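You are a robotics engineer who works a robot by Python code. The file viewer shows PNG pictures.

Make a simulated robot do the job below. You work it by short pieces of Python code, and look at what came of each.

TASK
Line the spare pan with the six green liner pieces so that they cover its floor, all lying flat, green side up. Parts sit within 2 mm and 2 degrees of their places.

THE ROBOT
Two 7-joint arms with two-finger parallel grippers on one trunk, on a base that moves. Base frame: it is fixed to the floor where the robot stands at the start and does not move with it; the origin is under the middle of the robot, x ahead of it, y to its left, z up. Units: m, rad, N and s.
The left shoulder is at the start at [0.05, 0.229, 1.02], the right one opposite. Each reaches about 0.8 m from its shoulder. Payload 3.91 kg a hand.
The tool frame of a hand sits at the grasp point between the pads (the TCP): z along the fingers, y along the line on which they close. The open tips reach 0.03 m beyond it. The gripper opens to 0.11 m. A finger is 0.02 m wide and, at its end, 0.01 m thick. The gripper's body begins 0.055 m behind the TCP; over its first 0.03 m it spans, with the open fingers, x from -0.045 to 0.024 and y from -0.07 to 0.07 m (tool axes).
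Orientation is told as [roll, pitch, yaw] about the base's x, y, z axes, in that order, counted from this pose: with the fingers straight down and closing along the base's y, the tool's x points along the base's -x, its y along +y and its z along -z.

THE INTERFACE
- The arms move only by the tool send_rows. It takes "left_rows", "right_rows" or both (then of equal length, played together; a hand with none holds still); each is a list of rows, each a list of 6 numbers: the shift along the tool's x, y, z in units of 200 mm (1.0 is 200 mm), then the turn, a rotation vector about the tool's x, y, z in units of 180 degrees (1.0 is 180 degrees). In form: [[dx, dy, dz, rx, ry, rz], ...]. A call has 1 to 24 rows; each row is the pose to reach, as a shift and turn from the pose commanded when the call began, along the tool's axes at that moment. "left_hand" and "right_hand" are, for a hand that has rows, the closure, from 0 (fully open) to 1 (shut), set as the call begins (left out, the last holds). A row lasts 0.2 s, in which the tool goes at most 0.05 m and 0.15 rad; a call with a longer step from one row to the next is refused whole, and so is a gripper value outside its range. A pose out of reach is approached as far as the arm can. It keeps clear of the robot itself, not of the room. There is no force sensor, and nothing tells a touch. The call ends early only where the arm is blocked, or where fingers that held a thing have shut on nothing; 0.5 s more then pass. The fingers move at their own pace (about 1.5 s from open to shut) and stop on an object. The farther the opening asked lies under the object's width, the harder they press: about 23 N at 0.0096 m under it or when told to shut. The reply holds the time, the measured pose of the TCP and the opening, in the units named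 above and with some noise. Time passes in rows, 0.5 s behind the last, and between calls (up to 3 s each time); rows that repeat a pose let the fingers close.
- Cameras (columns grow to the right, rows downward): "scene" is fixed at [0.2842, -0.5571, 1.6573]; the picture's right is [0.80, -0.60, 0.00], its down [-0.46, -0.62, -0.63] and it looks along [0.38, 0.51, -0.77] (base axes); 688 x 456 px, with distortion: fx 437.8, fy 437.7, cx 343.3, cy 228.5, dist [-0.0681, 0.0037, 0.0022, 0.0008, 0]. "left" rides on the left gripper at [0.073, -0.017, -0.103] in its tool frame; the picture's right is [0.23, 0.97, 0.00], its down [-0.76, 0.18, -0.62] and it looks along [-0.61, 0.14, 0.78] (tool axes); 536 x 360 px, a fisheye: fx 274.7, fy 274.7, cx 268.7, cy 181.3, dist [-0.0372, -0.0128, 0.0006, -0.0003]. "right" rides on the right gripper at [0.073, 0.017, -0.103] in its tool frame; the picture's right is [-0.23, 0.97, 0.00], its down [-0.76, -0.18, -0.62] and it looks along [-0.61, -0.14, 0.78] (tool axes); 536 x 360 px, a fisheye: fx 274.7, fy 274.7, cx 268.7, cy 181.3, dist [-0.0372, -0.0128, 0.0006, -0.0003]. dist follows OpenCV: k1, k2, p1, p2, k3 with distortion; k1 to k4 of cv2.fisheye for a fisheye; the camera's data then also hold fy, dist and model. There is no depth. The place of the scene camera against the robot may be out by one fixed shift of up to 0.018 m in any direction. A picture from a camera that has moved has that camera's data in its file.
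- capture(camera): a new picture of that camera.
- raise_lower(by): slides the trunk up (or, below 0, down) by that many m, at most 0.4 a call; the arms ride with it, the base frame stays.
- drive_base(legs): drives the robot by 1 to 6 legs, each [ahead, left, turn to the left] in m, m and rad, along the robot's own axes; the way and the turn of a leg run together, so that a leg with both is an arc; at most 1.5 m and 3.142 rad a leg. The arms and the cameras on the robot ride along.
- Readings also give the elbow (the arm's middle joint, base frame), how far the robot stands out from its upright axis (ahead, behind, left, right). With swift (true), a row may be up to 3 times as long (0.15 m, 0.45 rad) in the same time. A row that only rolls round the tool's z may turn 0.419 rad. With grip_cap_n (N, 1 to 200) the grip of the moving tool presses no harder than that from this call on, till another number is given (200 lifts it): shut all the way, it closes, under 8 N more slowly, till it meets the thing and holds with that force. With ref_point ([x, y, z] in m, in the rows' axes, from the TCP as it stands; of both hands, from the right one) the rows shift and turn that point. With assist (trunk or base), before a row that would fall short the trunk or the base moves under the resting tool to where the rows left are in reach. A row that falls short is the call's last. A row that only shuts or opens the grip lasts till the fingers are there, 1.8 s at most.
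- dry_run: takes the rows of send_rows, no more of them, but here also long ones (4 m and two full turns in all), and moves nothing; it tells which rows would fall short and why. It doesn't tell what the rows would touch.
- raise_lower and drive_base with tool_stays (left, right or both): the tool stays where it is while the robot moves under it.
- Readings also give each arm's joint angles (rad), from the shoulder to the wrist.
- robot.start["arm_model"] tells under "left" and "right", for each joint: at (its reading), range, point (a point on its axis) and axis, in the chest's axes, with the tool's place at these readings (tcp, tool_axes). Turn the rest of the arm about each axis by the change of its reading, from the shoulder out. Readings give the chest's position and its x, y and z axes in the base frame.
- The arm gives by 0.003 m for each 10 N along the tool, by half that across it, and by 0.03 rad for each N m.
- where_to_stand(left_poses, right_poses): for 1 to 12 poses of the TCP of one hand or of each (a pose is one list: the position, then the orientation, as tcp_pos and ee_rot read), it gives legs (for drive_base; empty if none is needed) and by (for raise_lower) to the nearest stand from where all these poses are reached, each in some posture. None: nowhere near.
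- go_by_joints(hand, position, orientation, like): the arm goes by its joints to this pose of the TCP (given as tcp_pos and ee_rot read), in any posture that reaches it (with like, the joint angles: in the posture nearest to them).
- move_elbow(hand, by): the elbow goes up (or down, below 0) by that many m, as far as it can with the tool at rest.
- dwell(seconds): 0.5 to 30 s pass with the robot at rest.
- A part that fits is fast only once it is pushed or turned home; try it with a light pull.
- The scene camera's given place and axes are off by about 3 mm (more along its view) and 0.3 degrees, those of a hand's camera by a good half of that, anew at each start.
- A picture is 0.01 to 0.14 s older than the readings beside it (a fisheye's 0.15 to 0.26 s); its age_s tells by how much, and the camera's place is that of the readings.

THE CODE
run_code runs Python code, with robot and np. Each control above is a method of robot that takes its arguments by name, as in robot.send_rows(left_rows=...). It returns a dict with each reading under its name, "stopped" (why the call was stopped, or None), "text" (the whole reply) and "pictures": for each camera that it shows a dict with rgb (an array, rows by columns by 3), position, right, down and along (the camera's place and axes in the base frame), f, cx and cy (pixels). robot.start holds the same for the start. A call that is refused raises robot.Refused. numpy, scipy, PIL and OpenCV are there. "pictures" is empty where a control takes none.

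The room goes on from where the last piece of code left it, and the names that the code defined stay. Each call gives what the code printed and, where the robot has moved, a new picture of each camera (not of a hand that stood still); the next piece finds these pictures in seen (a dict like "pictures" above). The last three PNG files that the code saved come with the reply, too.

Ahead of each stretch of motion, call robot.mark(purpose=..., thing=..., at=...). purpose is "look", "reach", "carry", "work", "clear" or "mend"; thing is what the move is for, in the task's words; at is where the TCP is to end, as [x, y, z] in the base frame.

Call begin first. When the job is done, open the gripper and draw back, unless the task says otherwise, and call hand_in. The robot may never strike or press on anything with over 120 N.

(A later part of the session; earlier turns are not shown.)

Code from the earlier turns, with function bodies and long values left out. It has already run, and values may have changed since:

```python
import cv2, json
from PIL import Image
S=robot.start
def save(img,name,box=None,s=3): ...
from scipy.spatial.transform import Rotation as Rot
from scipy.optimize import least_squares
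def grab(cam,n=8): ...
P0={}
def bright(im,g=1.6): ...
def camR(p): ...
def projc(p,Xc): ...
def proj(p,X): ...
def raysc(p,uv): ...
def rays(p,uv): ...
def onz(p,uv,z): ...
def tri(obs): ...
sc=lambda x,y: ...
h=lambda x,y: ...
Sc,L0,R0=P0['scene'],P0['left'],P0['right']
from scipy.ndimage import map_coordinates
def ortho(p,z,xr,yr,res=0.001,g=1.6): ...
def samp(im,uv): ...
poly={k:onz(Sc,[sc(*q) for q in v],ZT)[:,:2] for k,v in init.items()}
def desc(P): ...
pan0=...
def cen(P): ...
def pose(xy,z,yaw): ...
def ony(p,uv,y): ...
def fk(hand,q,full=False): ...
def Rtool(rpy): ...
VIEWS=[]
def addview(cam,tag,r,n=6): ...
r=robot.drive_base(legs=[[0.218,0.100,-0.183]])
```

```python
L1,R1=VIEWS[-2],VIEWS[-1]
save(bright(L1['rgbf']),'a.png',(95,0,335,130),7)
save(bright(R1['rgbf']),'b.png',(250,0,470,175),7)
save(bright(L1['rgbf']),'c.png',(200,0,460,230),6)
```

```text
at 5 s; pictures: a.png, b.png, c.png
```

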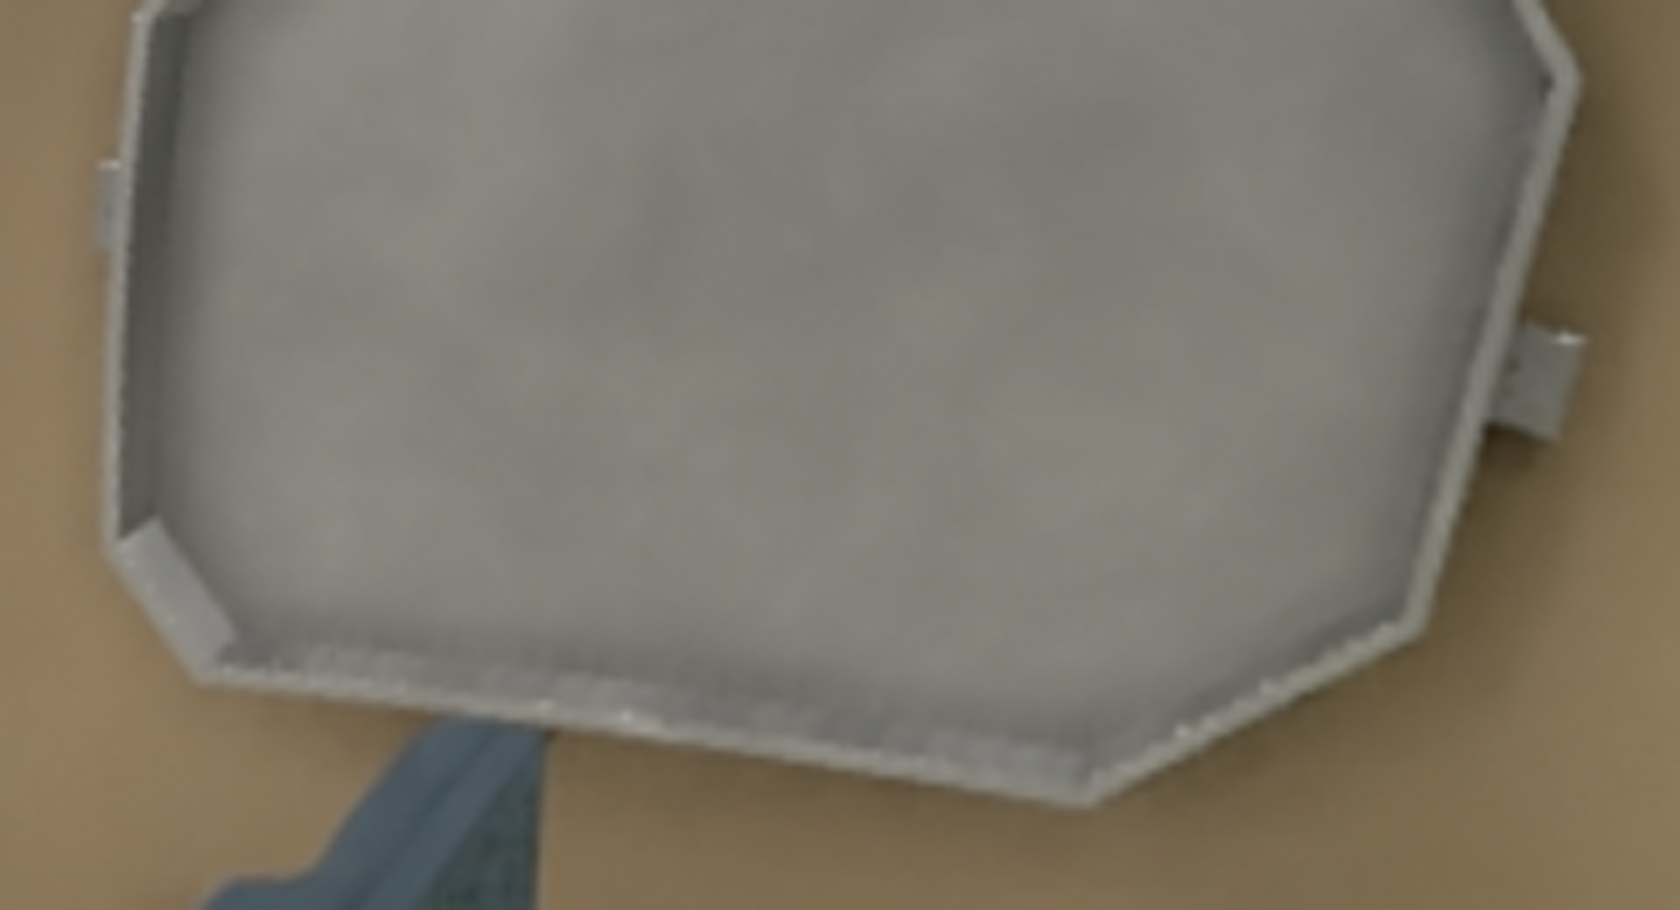

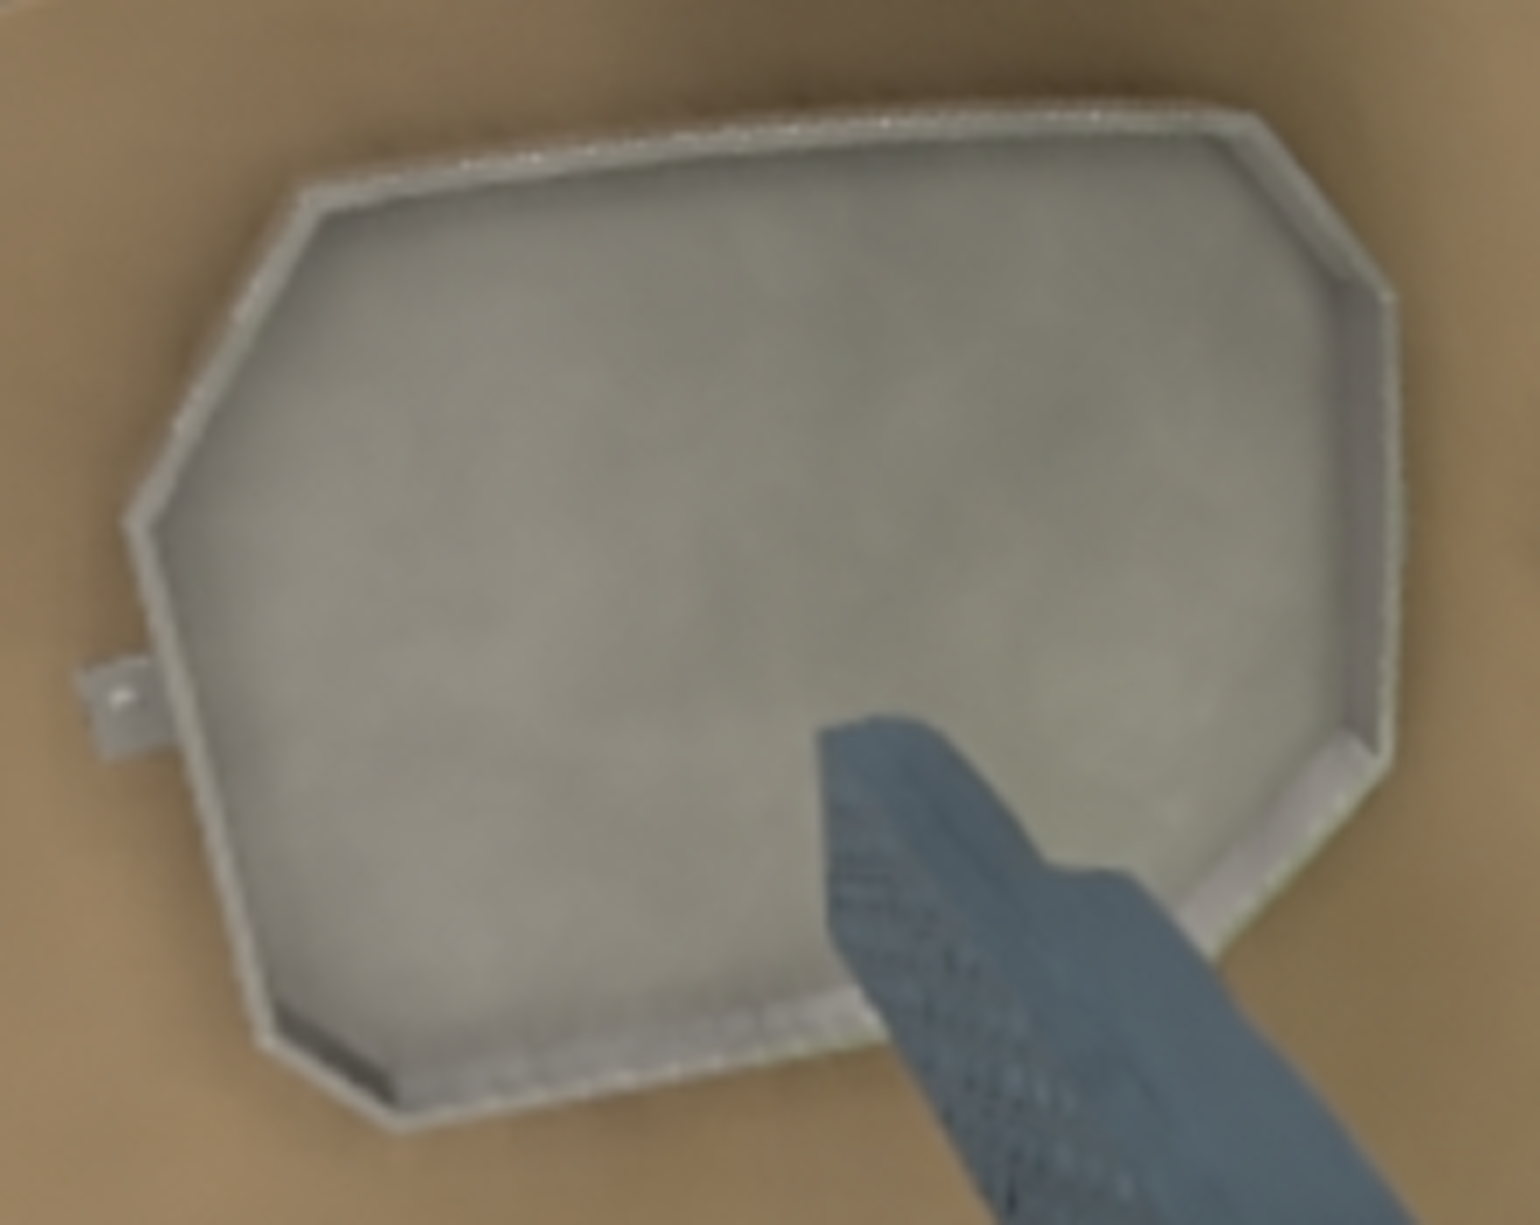

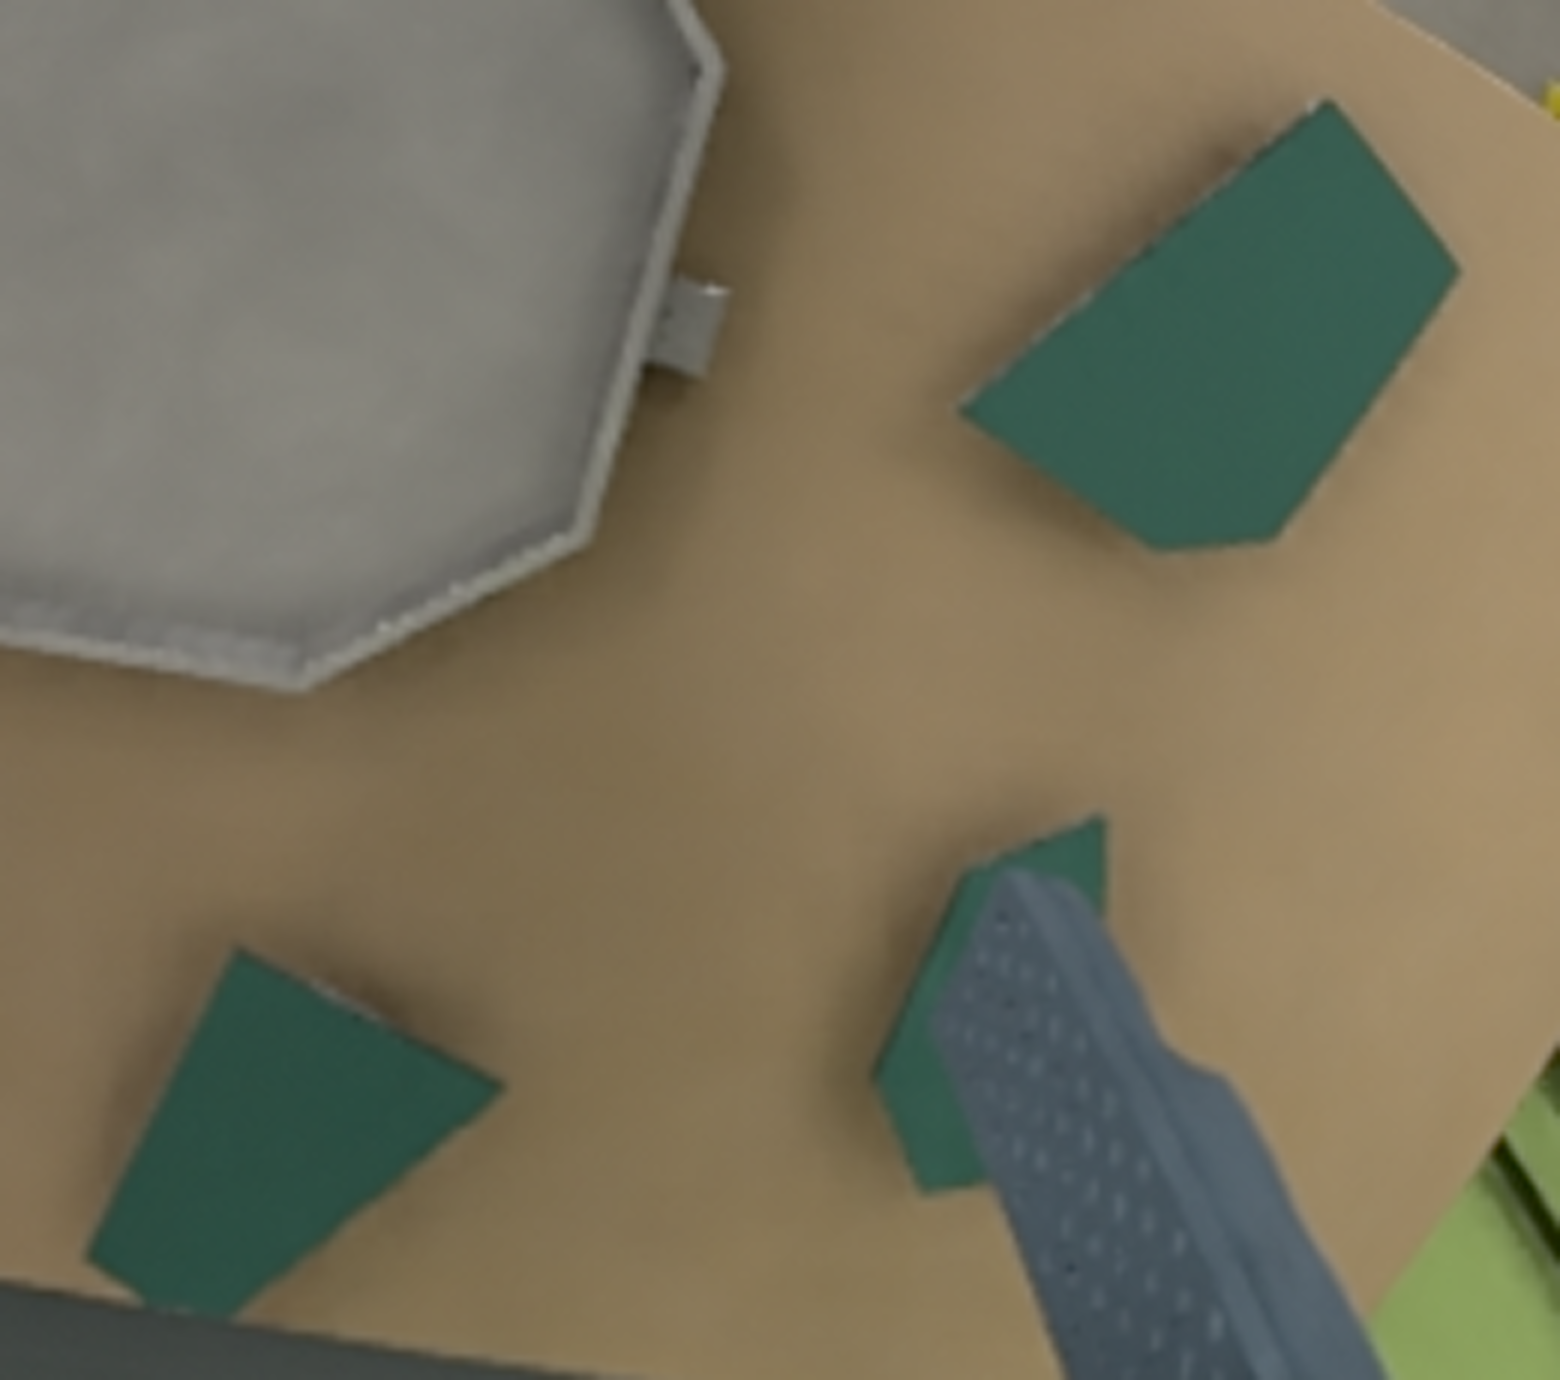

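```python
def u8(x,y): 
    return (100+(x-3.5)/8,90+(y-3.5)/8) if x<800 else (340+(x-800-3.5)/8,90+(y-3.5)/8)
fc={'left':[(583,120),(571,357),(1018,438),(917,645)],'right':[(610,424),(704,630),(1014,116),(1028,355)]}
HE={}
for c in fc:
    vs=[v for v in VIEWS if v['cam']==c]
    Rm=Rot.from_matrix([Rtool(v['rpy']).T@camR(v) for v in vs]).mean().as_matrix()
    tm=np.mean([Rtool(v['rpy']).T@(v['position']-v['tcp']) for v in vs],0)
    uv=np.array([u8(*a) for a in fc[c]])
    def res(x):
        hw=x[6]
        X=np.array([[hw,-.055,.03],[-hw,-.055,.03],[hw,.055,.03],[-hw,.055,.03]])
        R=Rot.from_rotvec(x[3:6]).as_matrix()@Rm
        return np.r_[((projc(vs[0],(X-tm-x[:3])@R)-uv)/0.3).ravel(),x[:3]/0.003,x[3:6]/0.003]
    s=least_squares(res,np.r_[np.zeros(6),0.01],x_scale=1e-3)
    print(c,tm,s.x,s.fun[:8]*0.3)
    HE[c]=(tm+s.x[:3],Rot.from_rotvec(s.x[3:6]).as_matrix()@Rm)
def tproj(c,X): return projc(P0[c],(np.atleast_2d(X)-HE[c][0])@HE[c][1])
BODY={'left':[(50,228),(62,198),(76,178),(102,184),(104,190),(200,208),(300,227),(380,238),(438,239),(448,244),(465,290),(490,360),(0,360),(0,300)],
'right':[(94,250),(102,233),(166,230),(300,210),(400,191),(436,183),(462,177),(474,197),(484,228),(480,244),(512,320),(512,360),(60,360)]}
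def gmask(c,w,mar=2):
    m=np.zeros((360,536),np.uint8)
    cv2.fillPoly(m,[np.array(BODY[c],np.int32)],1)
    for sy in(-1,1):
        for (z0,z1,t,h0,h1) in((0.03,-0.055,0.011,0.01,0.015),(0.006,-0.055,0.021,0.012,0.016),(-0.04,-0.056,0.028,0.02,0.02)):
            X=[[sx*hh,sy*(w/2+tt),z] for sx in(-1,1) for tt in(0,t) for z,hh in((z0,h0),(z1,h1))]
            cv2.fillConvexPoly(m,cv2.convexHull(np.round(tproj(c,X)).astype(np.int32)),1)
    yy,xx=np.mgrid[:360,:536]; m[np.hypot(xx-268.7,yy-181.3)>280]=1
    return cv2.dilate(m,np.ones((2*mar+1,2*mar+1),np.uint8))
ims=[]
for v in (L1,R1):
    m=gmask(v['cam'],0.11); im=bright(v['rgbf']); im[m>0,0]=200; ims.append(im)
save(np.vstack(ims),'a.png',None,2)
for v,a,b in((L1,(428,62),(436,68)),(R1,(160,120),(160,130)),(Sc,(348,312),(354,324))):
    print(samp(v['rgbf'],np.linspace(a,b,11)).round().T)
```

```text
left [ 0.0707 -0.0169 -0.104 ] [ 0.0006 -0.0004  0.0039  0.0002  0.0001  0.0011  0.0094] [ 0.1198 -0.2647 -0.0991  0.2262 -0.2171  0.2204  0.1732 -0.1886]
right [ 0.072   0.0166 -0.1028] [ 0.0006 -0.001  -0.0004  0.0017  0.0003 -0.0028  0.0095] [-0.0776  0.1574  0.1167  0.0116  0.0675 -0.1107 -0.0957 -0.0561]
[[ 24.  25.  34.  60.  86.  98. 102. 104. 106. 108. 111.]
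 [ 52.  50.  50.  62.  76.  79.  81.  82.  85.  87.  89.]
 [ 42.  39.  37.  44.  52.  52.  52.  53.  54.  55.  56.]]
[[ 21.  21.  22.  26.  47.  84. 102. 106. 106. 106. 107.]
 [ 47.  46.  46.  43.  51.  73.  82.  81.  80.  81.  82.]
 [ 37.  37.  36.  30.  35.  51.  56.  53.  52.  52.  52.]]
[[92. 89. 85. 80. 68. 39. 26. 24. 24. 24. 24.]
 [72. 69. 66. 64. 62. 52. 51. 52. 52. 52. 52.]
 [45. 43. 41. 41. 43. 37. 39. 41. 42. 42. 42.]]
at 5 s; pictures: a.png
```

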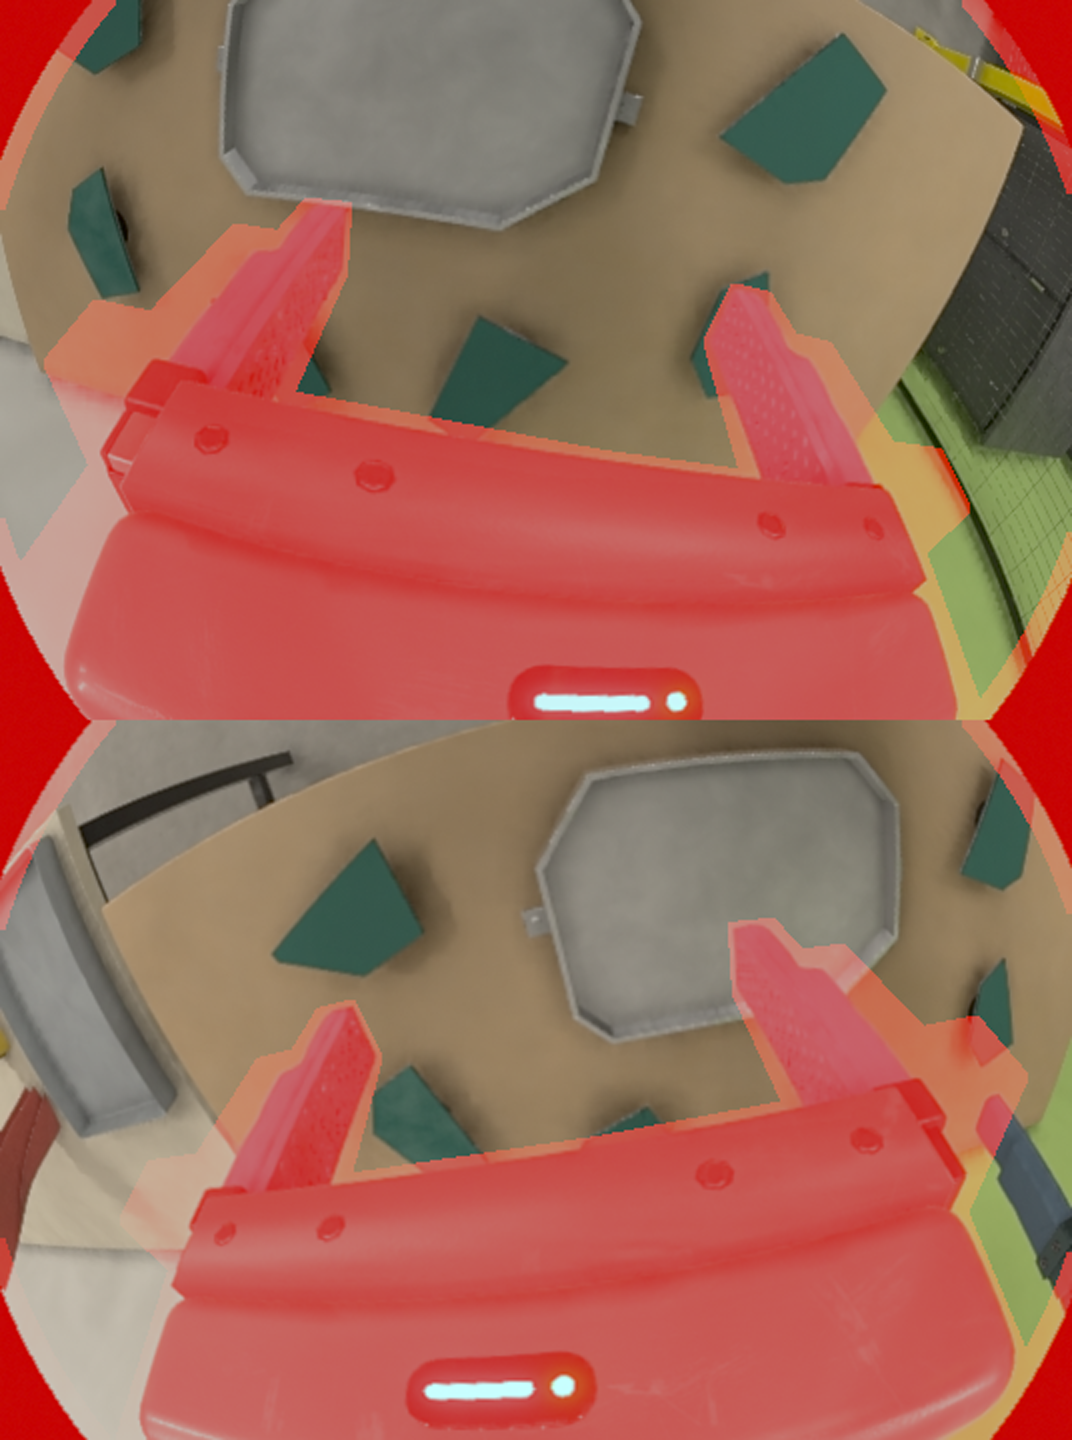

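```python
from scipy.ndimage import spline_filter
def tolines(P):
    e=np.roll(P,-1,0)-P; th=np.arctan2(-e[:,0],e[:,1]); return np.stack([th,P[:,0]*np.cos(th)+P[:,1]*np.sin(th)],1)
def topoly(Ln,off=0):
    n=np.stack([np.cos(Ln[:,0]),np.sin(Ln[:,0])],1); d=Ln[:,1]+off
    return np.array([np.linalg.solve(n[[i-1,i]],d[[i-1,i]]) for i in range(len(Ln))])
def R2(a): return np.array([[np.cos(a),-np.sin(a)],[np.sin(a),np.cos(a)]])
def xf(P,ps): return P@R2(ps[2]).T+ps[:2]
C0={k:cen(poly[k]) for k in poly}; C0['pan']=cen(pan0)
G={}
for k in poly: G['sh',k]=tolines(poly[k]-C0[k])
G['sh','pan']=tolines(pan0-C0['pan'])+[0,0.0015]
G['z','stand']=np.array([0.885]);G['z','rim']=np.array([0.886]);G['z','in']=np.array([0.866]);G['tw',]=np.array([0.004])
for c in('scene','left','right'): G['bias',c]=np.zeros(1)
def getpose(G,k,st): return np.r_[C0[k],0] if st=='0' else G['ps',k,st]
def getz(G,k,st): return G['z','rim'][0] if k=='pan' else (G['z','stand'][0] if st=='0' else G['z','in'][0])
def prior(v):
    if v['cam']=='scene': return Sc['position'],camR(Sc)
    Rt=Rtool(v['rpy']); return v['tcp']+Rt@HE[v['cam']][0],Rt@HE[v['cam']][1]
def ckey(v): return ('cam','scene') if v['cam']=='scene' else ('cam',v['cam'],v['tag'])
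def campose(G,v):
    t,R=v.setdefault('prior',prior(v)) if 'prior' not in v else v['prior']
    x=G.setdefault(ckey(v),np.zeros(6)); return t+x[:3],cv2.Rodrigues(x[3:].copy())[0]@R
def fixed(v):
    t,R=campose(G,v); p=dict(v);p['position']=t;p['right'],p['down'],p['along']=R.T; return p
def toolpose(v):
    t,R=campose(G,v); Rt=R@HE[v['cam']][1].T; return t-Rt@HE[v['cam']][0],Rt
def rpy_of(Rt): return Rot.from_matrix(Rt@np.diag([-1.,1,-1])).as_euler('xyz')
def isgreen(c): return (c[...,1]>1.35*c[...,0])&(c[...,1]>1.08*c[...,2])&(c[...,1]>15)
def edgepts(v,p,X0,X1,nrm,kind,rng=3.0,mask=None):
    """sub-pixel edge points along the 3D segment X0-X1; nrm = outward 3D normal"""
    if 'spl' not in v: v['spl']=[spline_filter(v['rgbf'][...,c].astype(float)) for c in range(3)]
    if mask is None:
        if 'mask' not in v: v['mask']=gmask(v['cam'],v['w']) if v['cam']!='scene' else np.zeros(v['rgbf'].shape[:2],np.uint8)
        mask=v['mask']
    H,W=mask.shape
    s=np.linspace(0,1,60); u=proj(p,X0+s[:,None]*(X1-X0)); cl=np.r_[0,np.cumsum(np.linalg.norm(np.diff(u,axis=0),axis=1))]
    if cl[-1]<5: return None
    s=np.interp(np.arange(2,cl[-1]-2,1.0),cl,s); X=X0+s[:,None]*(X1-X0); e=(X1-X0)/np.linalg.norm(X1-X0)
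    u=proj(p,X); t=proj(p,X+e*1e-4)-u; t/=np.linalg.norm(t,axis=1,keepdims=True); n=np.stack([t[:,1],-t[:,0]],1)
    dn=((proj(p,X+nrm*1e-4)-u)*n).sum(1)/1e-4; n*=np.sign(dn)[:,None]; dn=np.abs(dn)
    ok=(u[:,0]>5)&(u[:,0]<W-6)&(u[:,1]>5)&(u[:,1]<H-6)&(((X-p['position'])@p['along'])/np.linalg.norm(X-p['position'],axis=1)>0.4)
    if ok.sum()<2: return None
    u,n,dn=u[ok],n[ok],dn[ok]
    o=np.arange(-rng-3,rng+3.01,0.125); U=u[:,None]+o[None,:,None]*n[:,None]
    Cc=np.stack([map_coordinates(v['spl'][c],[U[...,1],U[...,0]],order=3,prefilter=False,mode='nearest') for c in range(3)],-1)
    sig={'plate':Cc[...,0]*0.7+Cc[...,1]*0.3,'out':-Cc[...,2],'in':Cc.mean(-1)}[kind]
    g=np.zeros_like(sig); g[:,6:-6]=sig[:,12:]-sig[:,:-12]
    gg=g.copy(); gg[:,np.abs(o)>rng]=-1e3
    if kind=='plate': gg[~np.roll(isgreen(Cc),16,1)]=-1e3
    j=np.clip(gg.argmax(1),24,len(o)-25); I=np.arange(len(j))
    a,b,c=g[I,j-1],g[I,j],g[I,j+1]
    off=o[j]+0.125*np.clip(0.5*(a-c)/np.minimum(a-2*b+c,-1e-9),-1,1)
    ok=(gg[I,j]>9)&(b>=a)&(b>=c)
    ci,co=Cc[I,j-20],Cc[I,j+22]
    if kind=='plate': ok&=isgreen(ci)
    if kind=='out': ok&=(co[:,0]>1.3*co[:,2])
    if kind=='in': ok&=~isgreen(ci)
    for dd in(-1.5,1.5):
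        q=np.round(u+(off+dd)[:,None]*n).astype(int); ok&=mask[np.clip(q[:,1],0,H-1),np.clip(q[:,0],0,W-1)]==0
    if ok.sum()<2: return None
    u,n,dn,off=u[ok],n[ok],dn[ok],off[ok]
    out=[]
    for ii in np.array_split(np.arange(len(u)),int(np.clip(len(u)//6,1,8))):
        m=ii[len(ii)//2]; out.append([*(u[m]+np.median(off[ii])*n[m]),dn[m],min(1,np.sqrt(len(ii)/8))])
    return np.array(out)
def measure(v,rng=3.0):
    p=fixed(v); obs=[]
    for k,st in v['st'].items():
        ps=getpose(G,k,st); z=getz(G,k,st); Ln=G['sh',k]
        for kind in (('out','in') if k=='pan' else ('plate',)):
            Pw=xf(topoly(Ln,-G['tw',][0] if kind=='in' else 0),ps)
            for i in range(len(Pw)):
                if (k,i) in v.get('skip',()): continue
                nr=np.array([np.cos(Ln[i,0]+ps[2]),np.sin(Ln[i,0]+ps[2]),0]); X0=np.r_[Pw[i],z];X1=np.r_[Pw[(i+1)%len(Pw)],z]
                face=(p['position']-X0)@nr/(p['position'][2]-z)
                if kind=='in' and face<-0.05: continue
                e=edgepts(v,p,X0,X1,nr,kind,rng)
                if e is None: continue
                wt=0.4 if (kind!='in' and face>0.1) else 1
                obs.append(dict(k=k,st=st,i=i,kind=kind,uv=e[:,:2],ray=raysc(v,e[:,:2]),dn=e[:,2],w=e[:,3]*wt,face=face))
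    v['obs']=obs; pack(v)
def pack(v):
    gr={}
    for o in v['obs']: gr.setdefault((o['k'],o['st'],o['kind']),[]).append(o)
    v['gr']=[(key,np.concatenate([np.full(len(o['dn']),o['i']) for o in os]),*[np.concatenate([o[f] for o in os]) for f in('ray','dn','w')]) for key,os in gr.items()]
def vres(G,v,raw=False):
    t,R=campose(G,v); out=[]
    for (k,st,kind),ii,ray,dn,w in v['gr']:
        ps=getpose(G,k,st); z=getz(G,k,st); Ln=G['sh',k][ii]
        d=ray@R.T; X=t[:2]+d[:,:2]*((z-t[2])/d[:,2])[:,None]-ps[:2]
        e=X[:,0]*np.cos(Ln[:,0]+ps[2])+X[:,1]*np.sin(Ln[:,0]+ps[2])-Ln[:,1]+(G['tw',][0] if kind=='in' else 0)
        e=e*dn-(G['bias',v['cam']][0] if kind=='plate' else 0)
        out.append(e if raw else e*w/0.15)
    out=np.concatenate(out) if out else np.zeros(0)
    return out if raw else np.sign(out)*np.sqrt(4*np.log1p(out**2/4))
def pres(G,key,G0):
    x=G[key].ravel()
    if key[0]=='cam': return x/(np.r_[[.01]*3,[.005]*3] if key[1]=='scene' else np.r_[[.0008]*3,[.0025]*3])
    if key[0]=='bias': return x/0.1
    if key[0]=='sh': return ((G[key]-G0[key])/[0.1,0.005]).ravel()
    if key[0]=='ps': return (x-G0[key])/[0.02,0.02,0.2]
    return (x-G0[key].ravel())/0.005
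def solve(views,keys=None,it=8):
    for v in views: campose(G,v)
    def deps(v):
        s={ckey(v),('bias',v['cam'])}
        for (k,st,kind),*_ in v['gr']:
            s.add(('sh',k)); s.add(('z','rim' if k=='pan' else 'stand' if st=='0' else 'in'))
            if st!='0': s.add(('ps',k,st))
            if kind=='in': s.add(('tw',))
        return s
    D=[deps(v) for v in views]
    if keys is None: keys=sorted(set().union(*D))
    G0={k:G[k].copy() for k in keys}; ix={};n=0
    for k in keys: ix[k]=np.arange(n,n+G[k].size); n+=G[k].size
    for _ in range(it):
        Hh=np.zeros((n,n));b=np.zeros(n)
        for f,ks in [((lambda v=v:vres(G,v,True)*np.concatenate([g[4] for g in v['gr']])/0.15),[k for k in keys if k in d]) for v,d in zip(views,D) if v['gr']]+[((lambda k=k:pres(G,k,G0)),(k,)) for k in keys]:
            if not ks: continue
            r0=f();J=[];I=[]
            for k in ks:
                a=G[k].reshape(-1)
                for j in range(a.size):
                    a[j]+=1e-7;J.append((f()-r0)/1e-7);a[j]-=1e-7;I.append(ix[k][j])
            J=np.array(J).T; wt=1/(1+r0**2/(4 if _>2 else 100)) if isinstance(ks,list) else np.ones(len(r0))
            Hh[np.ix_(I,I)]+=J.T@(J*wt[:,None]); b[I]+=J.T@(r0*wt)
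        dx=-np.linalg.solve(Hh,b)
        for k in keys: G[k]+=dx[ix[k]].reshape(G[k].shape)
    sd=np.sqrt(np.diag(np.linalg.inv(Hh)))
    return {k:sd[ix[k]] for k in keys}
STATE={k:'0' for k in 'ABCDEF'};STATE['pan']='0'
BAV=[Sc,L0,R0,L1,R1]
for v in BAV: v['st']=dict(STATE)
for k in list(G): G[k]=np.ascontiguousarray(G[k])
for rng in(3.5,2,1.5):
    for v in BAV: measure(v,rng)
    SD=solve(BAV)
def report():
    for k in G:
        if k[0] in('z','tw','bias'): print(k,G[k],SD.get(k))
    for v in BAV: 
        e=vres(G,v,True); print(v['cam'],v['tag'],len(e),'mad px %.2f'%np.median(abs(e)),(G[ckey(v)]*1000).round(1))
    for k in list('ABCDEF')+['pan']: print(k,*desc(topoly(G['sh',k])))
report()
def overlay(v,name,box=None,s=3,extra=()):
    p=fixed(v); im=cv2.resize(bright(v['rgbf']),None,fx=s,fy=s,interpolation=cv2.INTER_CUBIC)
    def dr(Pw,z,col):
        X=np.concatenate([np.linspace(Pw[i],Pw[(i+1)%len(Pw)],20) for i in range(len(Pw))]); X=np.c_[X,np.full(len(X),z)] if X.shape[1]==2 else X
        if (((X-p['position'])@p['along'])<0).all(): return
        cv2.polylines(im,[np.round(((proj(p,X)+.5)*s-.5)*16).astype(np.int32)],True,col,1,cv2.LINE_AA,4)
    for k,st in v['st'].items():
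        dr(xf(topoly(G['sh',k]),getpose(G,k,st)),getz(G,k,st),(255,255,0))
    for Pw,z in extra: dr(Pw,z,(0,255,255))
    for o in v.get('obs',()):
        for u in o['uv']: cv2.circle(im,tuple(np.round((u+.5)*s-.5).astype(int).tolist()),2,(255,0,0),-1)
    if box: im=im[box[1]*s:box[3]*s,box[0]*s:box[2]*s]
    Image.fromarray(im).save(name)
def paninner(): return topoly(G['sh','pan'],-G['tw',][0])+C0['pan']
overlay(L1,'a.png',(0,0,536,240),3,[(paninner(),0.865)]);overlay(R1,'b.png',(100,0,536,240),4,[(paninner(),0.865)]);overlay(Sc,'c.png',(200,90,520,400),4,[(paninner(),0.865)])
```

```text
('z', 'stand') [0.8754] [0.001]
('z', 'rim') [0.878] [0.001]
('z', 'in') [0.866] None
('tw',) [0.0052] [0.0001]
('bias', 'scene') [0.0734] [0.0518]
('bias', 'left') [0.2568] [0.0559]
('bias', 'right') [0.23] [0.0531]
scene start 175 mad px 0.09 [-2.7 -7.6  2.1 -4.1 -1.   1.3]
left start 82 mad px 0.10 [ 0.2  0.1 -0.3  2.4  1.2  0.3]
right start 56 mad px 0.11 [ 0.9 -0.3 -0.9  0.7  1.2 -1.1]
left stand1 122 mad px 0.08 [-0.8 -0.5  0.2  2.8  1.  -0.2]
right stand1 133 mad px 0.08 [-0.6  0.8  1.   0.9  3.2 -0.2]
A len [144.5  71.4  38.7 103.8  65.6] ang [ 95.   75.2 139.9 130.3  99.5] dir [ -39.5   65.2  105.3  155.  -124.5] area 108.4
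B len [ 46.   77.7  59.6  61.7 138.2] ang [ 77.4 127.5 139.4 105.9  89.7] dir [ -62.5  -10.    30.6  104.6 -165. ] area 85.5
C len [ 96.2 140.1  56.  154.7] ang [ 79.9  84.  109.4  86.7] dir [-119.3  -23.3   47.3  140.6] area 110.2
D len [ 82.3 157.1  69.4 138.2] ang [ 89.4  84.9  79.8 105.8] dir [ -74.6   20.5  120.7 -165.2] area 110.6
E len [ 58.6  52.1  96.8  67.6 145.9] ang [ 77.4 139.  131.3  99.4  92.9] dir [ -74.2  -33.2   15.5   96.2 -176.8] area 106.6
F len [142.4  10.7  81.4  67.1  88.7] ang [ 71.5  92.1 141.9 132.6 102. ] dir [-73.1  14.8  52.9 100.4 178.4] area 86.2
pan len [ 83.  134.4  43.  219.7  86.4 129.1  58.  220.1] ang [129.9 140.1 140.  130.1 137.5 132.6 138.7 131.1] dir [ -49.5   -9.6   30.5   80.3  122.8  170.2 -148.5  -99.6] area 670.6
at 5 s; pictures: a.png, b.png, c.png
```

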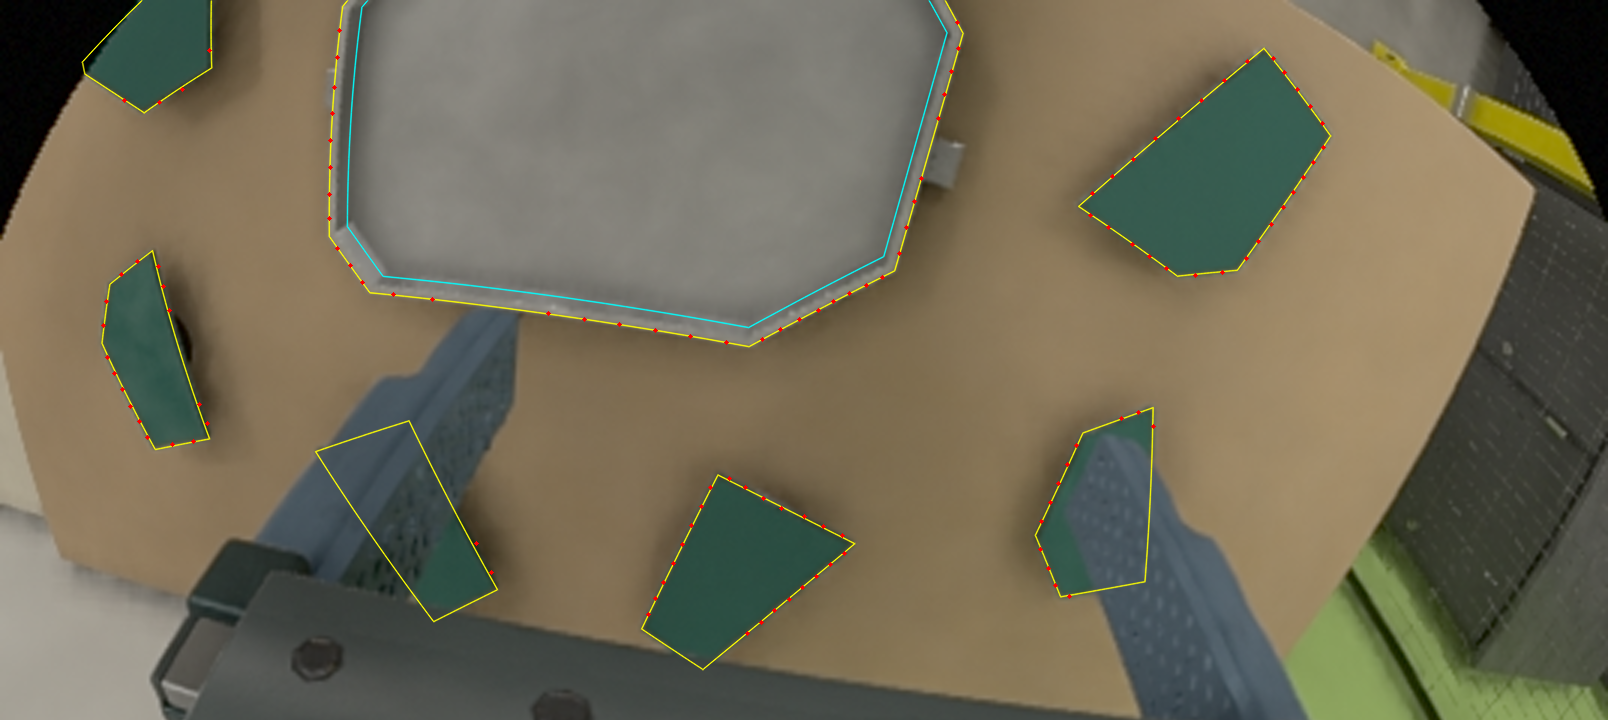

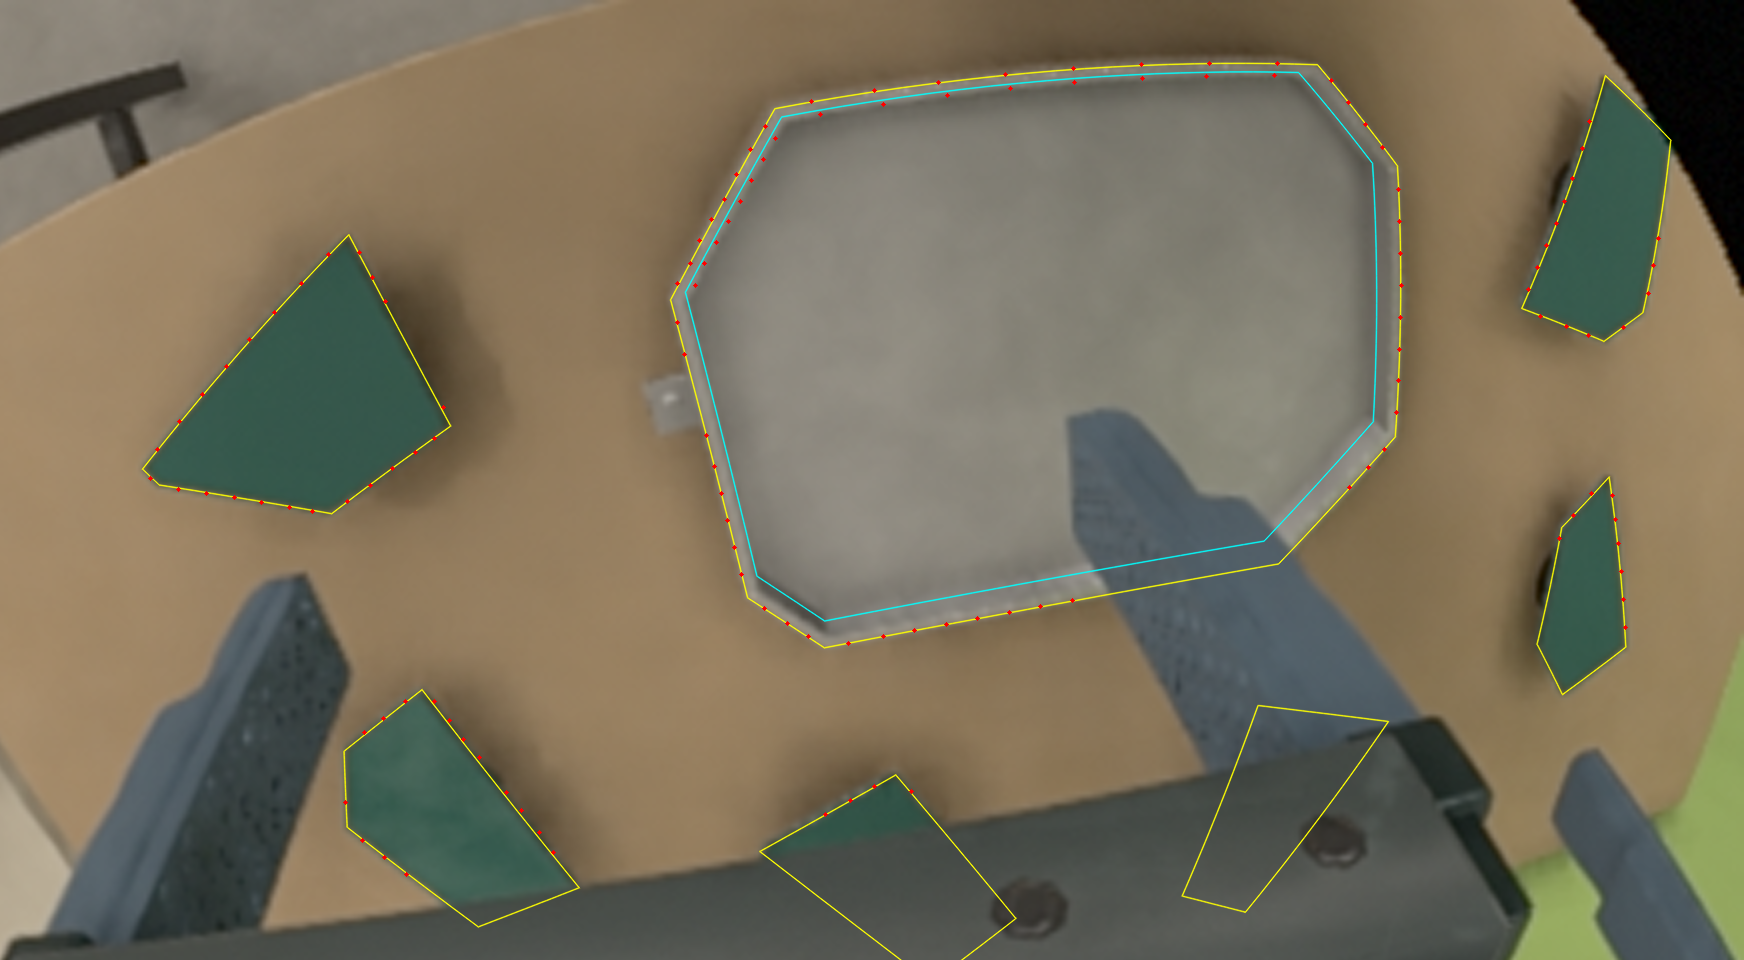

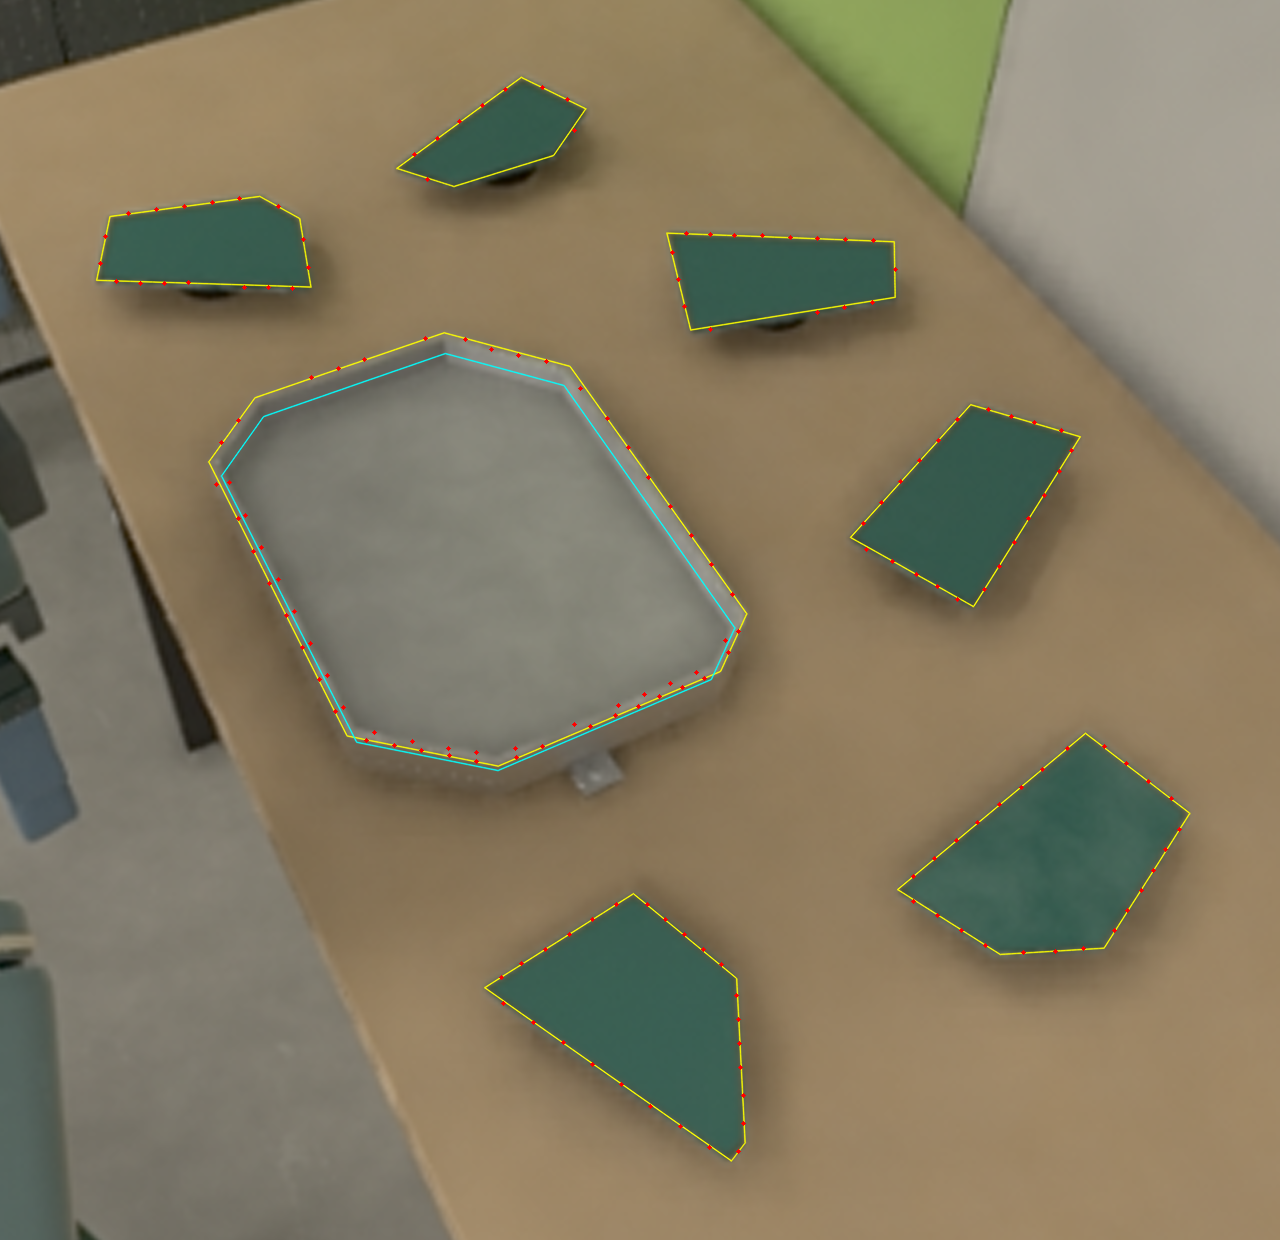

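```python
WALL=[('A',1,1),('A',2,2),('A',3,3),('B',0,7),('B',1,0),('B',2,1),('C',0,3),('D',2,7),('E',0,5),('E',1,6),('E',2,7),('F',1,3),('F',2,4),('F',3,5)]
ADJ=[('F',4,'E',4),('C',2,'E',4),('C',1,'F',0),('E',3,'D',1),('C',3,'D',1),('A',4,'C',3),('D',0,'A',0),('B',3,'A',0),('B',4,'D',3)]
def seggap(P,i,Q,j,inner=False):
    a,b=P[i],P[(i+1)%len(P)]; c,d=Q[j],Q[(j+1)%len(Q)]; L=np.linalg.norm(d-c); e=(d-c)/L; n=np.array([e[1],-e[0]])*(-1 if inner else 1)
    sa,sb=(a-c)@e,(b-c)@e; ga,gb=(a-c)@n,(b-c)@n
    return np.array([ga+(gb-ga)*(np.clip(s,0,L)-sa)/(sb-sa) for s in(sa,sb)])
def gaps(ps):
    W={k:xf(topoly(G['sh',k]),ps[k]) for k in ps}; Pi=paninner()
    return {(k,i,'wall'):seggap(W[k],i,Pi,j,True) for k,i,j in WALL if k in W},{(k,i,m):seggap(W[k],i,W[m],j) for k,i,m,j in ADJ if k in W and m in W}
GOAL={'A':[0.68,-0.09,-1.3],'B':[0.56,-0.09,-0.69],'C':[0.66,0.02,-2.8],'D':[0.57,-0.02,2.44],'E':[0.56,0.09,-2.0],'F':[0.67,0.11,1.22]}
def layout(pr=True):
    def res(x):
        w,a=gaps({k:x[3*i:3*i+3] for i,k in enumerate('ABCDEF')})
        return np.r_[np.concatenate(list(w.values()))-x[18],np.concatenate(list(a.values()))-x[19]]*1000
    s=least_squares(res,np.r_[np.concatenate([GOAL[k] for k in 'ABCDEF']),0.001,0.001],x_scale=1e-2)
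    for i,k in enumerate('ABCDEF'): GOAL[k]=s.x[3*i:3*i+3]
    print('wall gap, joint gap mm',s.x[18:]*1000,'rms',s.fun.std().round(3))
    if pr:
        for k in GOAL: print(k,GOAL[k][:2],np.degrees(GOAL[k][2]).round(2))
layout()
GE={'A':(0,3,147),'B':(1,4,2),'C':(1,3,148),'D':(1,3,-162),'E':(2,4,9),'F':(0,3,-77)}
def wrap(a): return (a+np.pi)%(2*np.pi)-np.pi
def grasp(k,off=0.008):
    i,j,y0=GE[k]; Ln=G['sh',k]; P=topoly(Ln); c=cen(P)
    ni,nj=[np.array([np.cos(Ln[m,0]),np.sin(Ln[m,0])]) for m in(i,j)]
    y=(ni-nj)/np.linalg.norm(ni-nj); narrow=(ni+nj)/np.linalg.norm(ni+nj)
    a=c+y*(Ln[i,1]-c@ni)/(y@ni); b=c+y*(Ln[j,1]-c@nj)/(y@nj)
    yaw=np.arctan2(y[1],y[0])-np.pi/2; yaw=np.radians(y0)+wrap(2*(yaw-np.radians(y0)))/2
    ends=[[round(float((P[(m+e)%len(P)]-c)@narrow)*1000) for e in(0,1)] for m in(i,j)]
    return dict(p=(a+b)/2+narrow*off,yaw=yaw,w=np.linalg.norm(a-b),ends=ends,half=np.degrees(np.arccos(y@ni)))
im=np.full((900,1200,3),255,np.uint8)
def px(P): return np.round(np.c_[600-(P[:,1]-0.0)*3200,450-(P[:,0]-0.62)*3200]).astype(np.int32)
cv2.polylines(im,[px(paninner())],True,(0,0,0),2)
for k in 'ABCDEF':
    g=grasp(k); print(k,g,np.degrees(g['yaw']),'->',xf(g['p'][None],GOAL[k]),np.degrees(g['yaw']+GOAL[k][2]))
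    cv2.fillPoly(im,[px(xf(topoly(G['sh',k]),GOAL[k]))],(90,170,120)); cv2.putText(im,k,tuple(px(GOAL[k][None,:2])[0].tolist()),0,1,(0,0,0),2)
for k in 'ABCDEF':
    g=grasp(k)
    for sy in(-1,1):
        F_=np.array([[-.01,0],[.01,0],[.01,.01],[-.01,.01]])+[0,g['w']/2]
        cv2.polylines(im,[px(xf(xf(F_*[1,sy],np.r_[g['p'],g['yaw']]),GOAL[k]))],True,(0,0,255),2)
Image.fromarray(im).save('a.png')
```

```text
wall gap, joint gap mm [0.2258 1.4129] rms 0.447
A [ 0.6729 -0.0962] -74.68
B [ 0.5574 -0.0957] -39.7
C [0.6755 0.0223] -160.13
D [ 0.5838 -0.035 ] 140.22
E [0.5791 0.0922] -115.14
F [0.6662 0.0982] 69.65
A {'p': array([-0.0047,  0.0067]), 'yaw': np.float64(2.5785895746730856), 'w': np.float64(0.08353464228474458), 'ends': [[72, -71], [-33, 70]], 'half': np.float64(7.253121874406038)} 147.74229972520183 -> [[ 0.6782 -0.0899]] 73.06455752487392
B {'p': array([-0.0043, -0.0029]), 'yaw': np.float64(0.04332777301085095), 'w': np.float64(0.07304403717228432), 'ends': [[61, -15], [-54, 81]], 'half': np.float64(12.483184533573775)} 2.482498529222595 -> [[ 0.5523 -0.0952]] -37.2162125652454
C {'p': array([ 0.0118, -0.0057]), 'yaw': np.float64(2.5937118203520724), 'w': np.float64(0.07736998590836178), 'ends': [[-65, 74], [85, -68]], 'half': np.float64(8.04462441453317)} 148.60874057936772 -> [[0.6625 0.0236]] -11.525743403231239
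D {'p': array([ 0.0135, -0.0012]), 'yaw': np.float64(-2.8331119668528517), 'w': np.float64(0.07517663219937556), 'ends': [[-73, 84], [68, -70]], 'half': np.float64(2.8287584559420678)} -162.32535858867598 -> [[ 0.5741 -0.0254]] -22.105414105525927
E {'p': array([ 0.0132, -0.0087]), 'yaw': np.float64(0.16358063666234024), 'w': np.float64(0.0825960663499263), 'ends': [[-28, 68], [72, -73]], 'half': np.float64(6.155711631446372)} 9.372480090815078 -> [[0.5657 0.0839]] -105.77221378764212
F {'p': array([ 0.0075, -0.0129]), 'yaw': np.float64(-1.3331855415006768), 'w': np.float64(0.07941330275254685), 'ends': [[-66, 77], [25, -42]], 'half': np.float64(3.261255356920121)} -76.38590483585205 -> [[0.6809 0.1007]] -6.739228051072369
at 5 s; pictures: a.png
```

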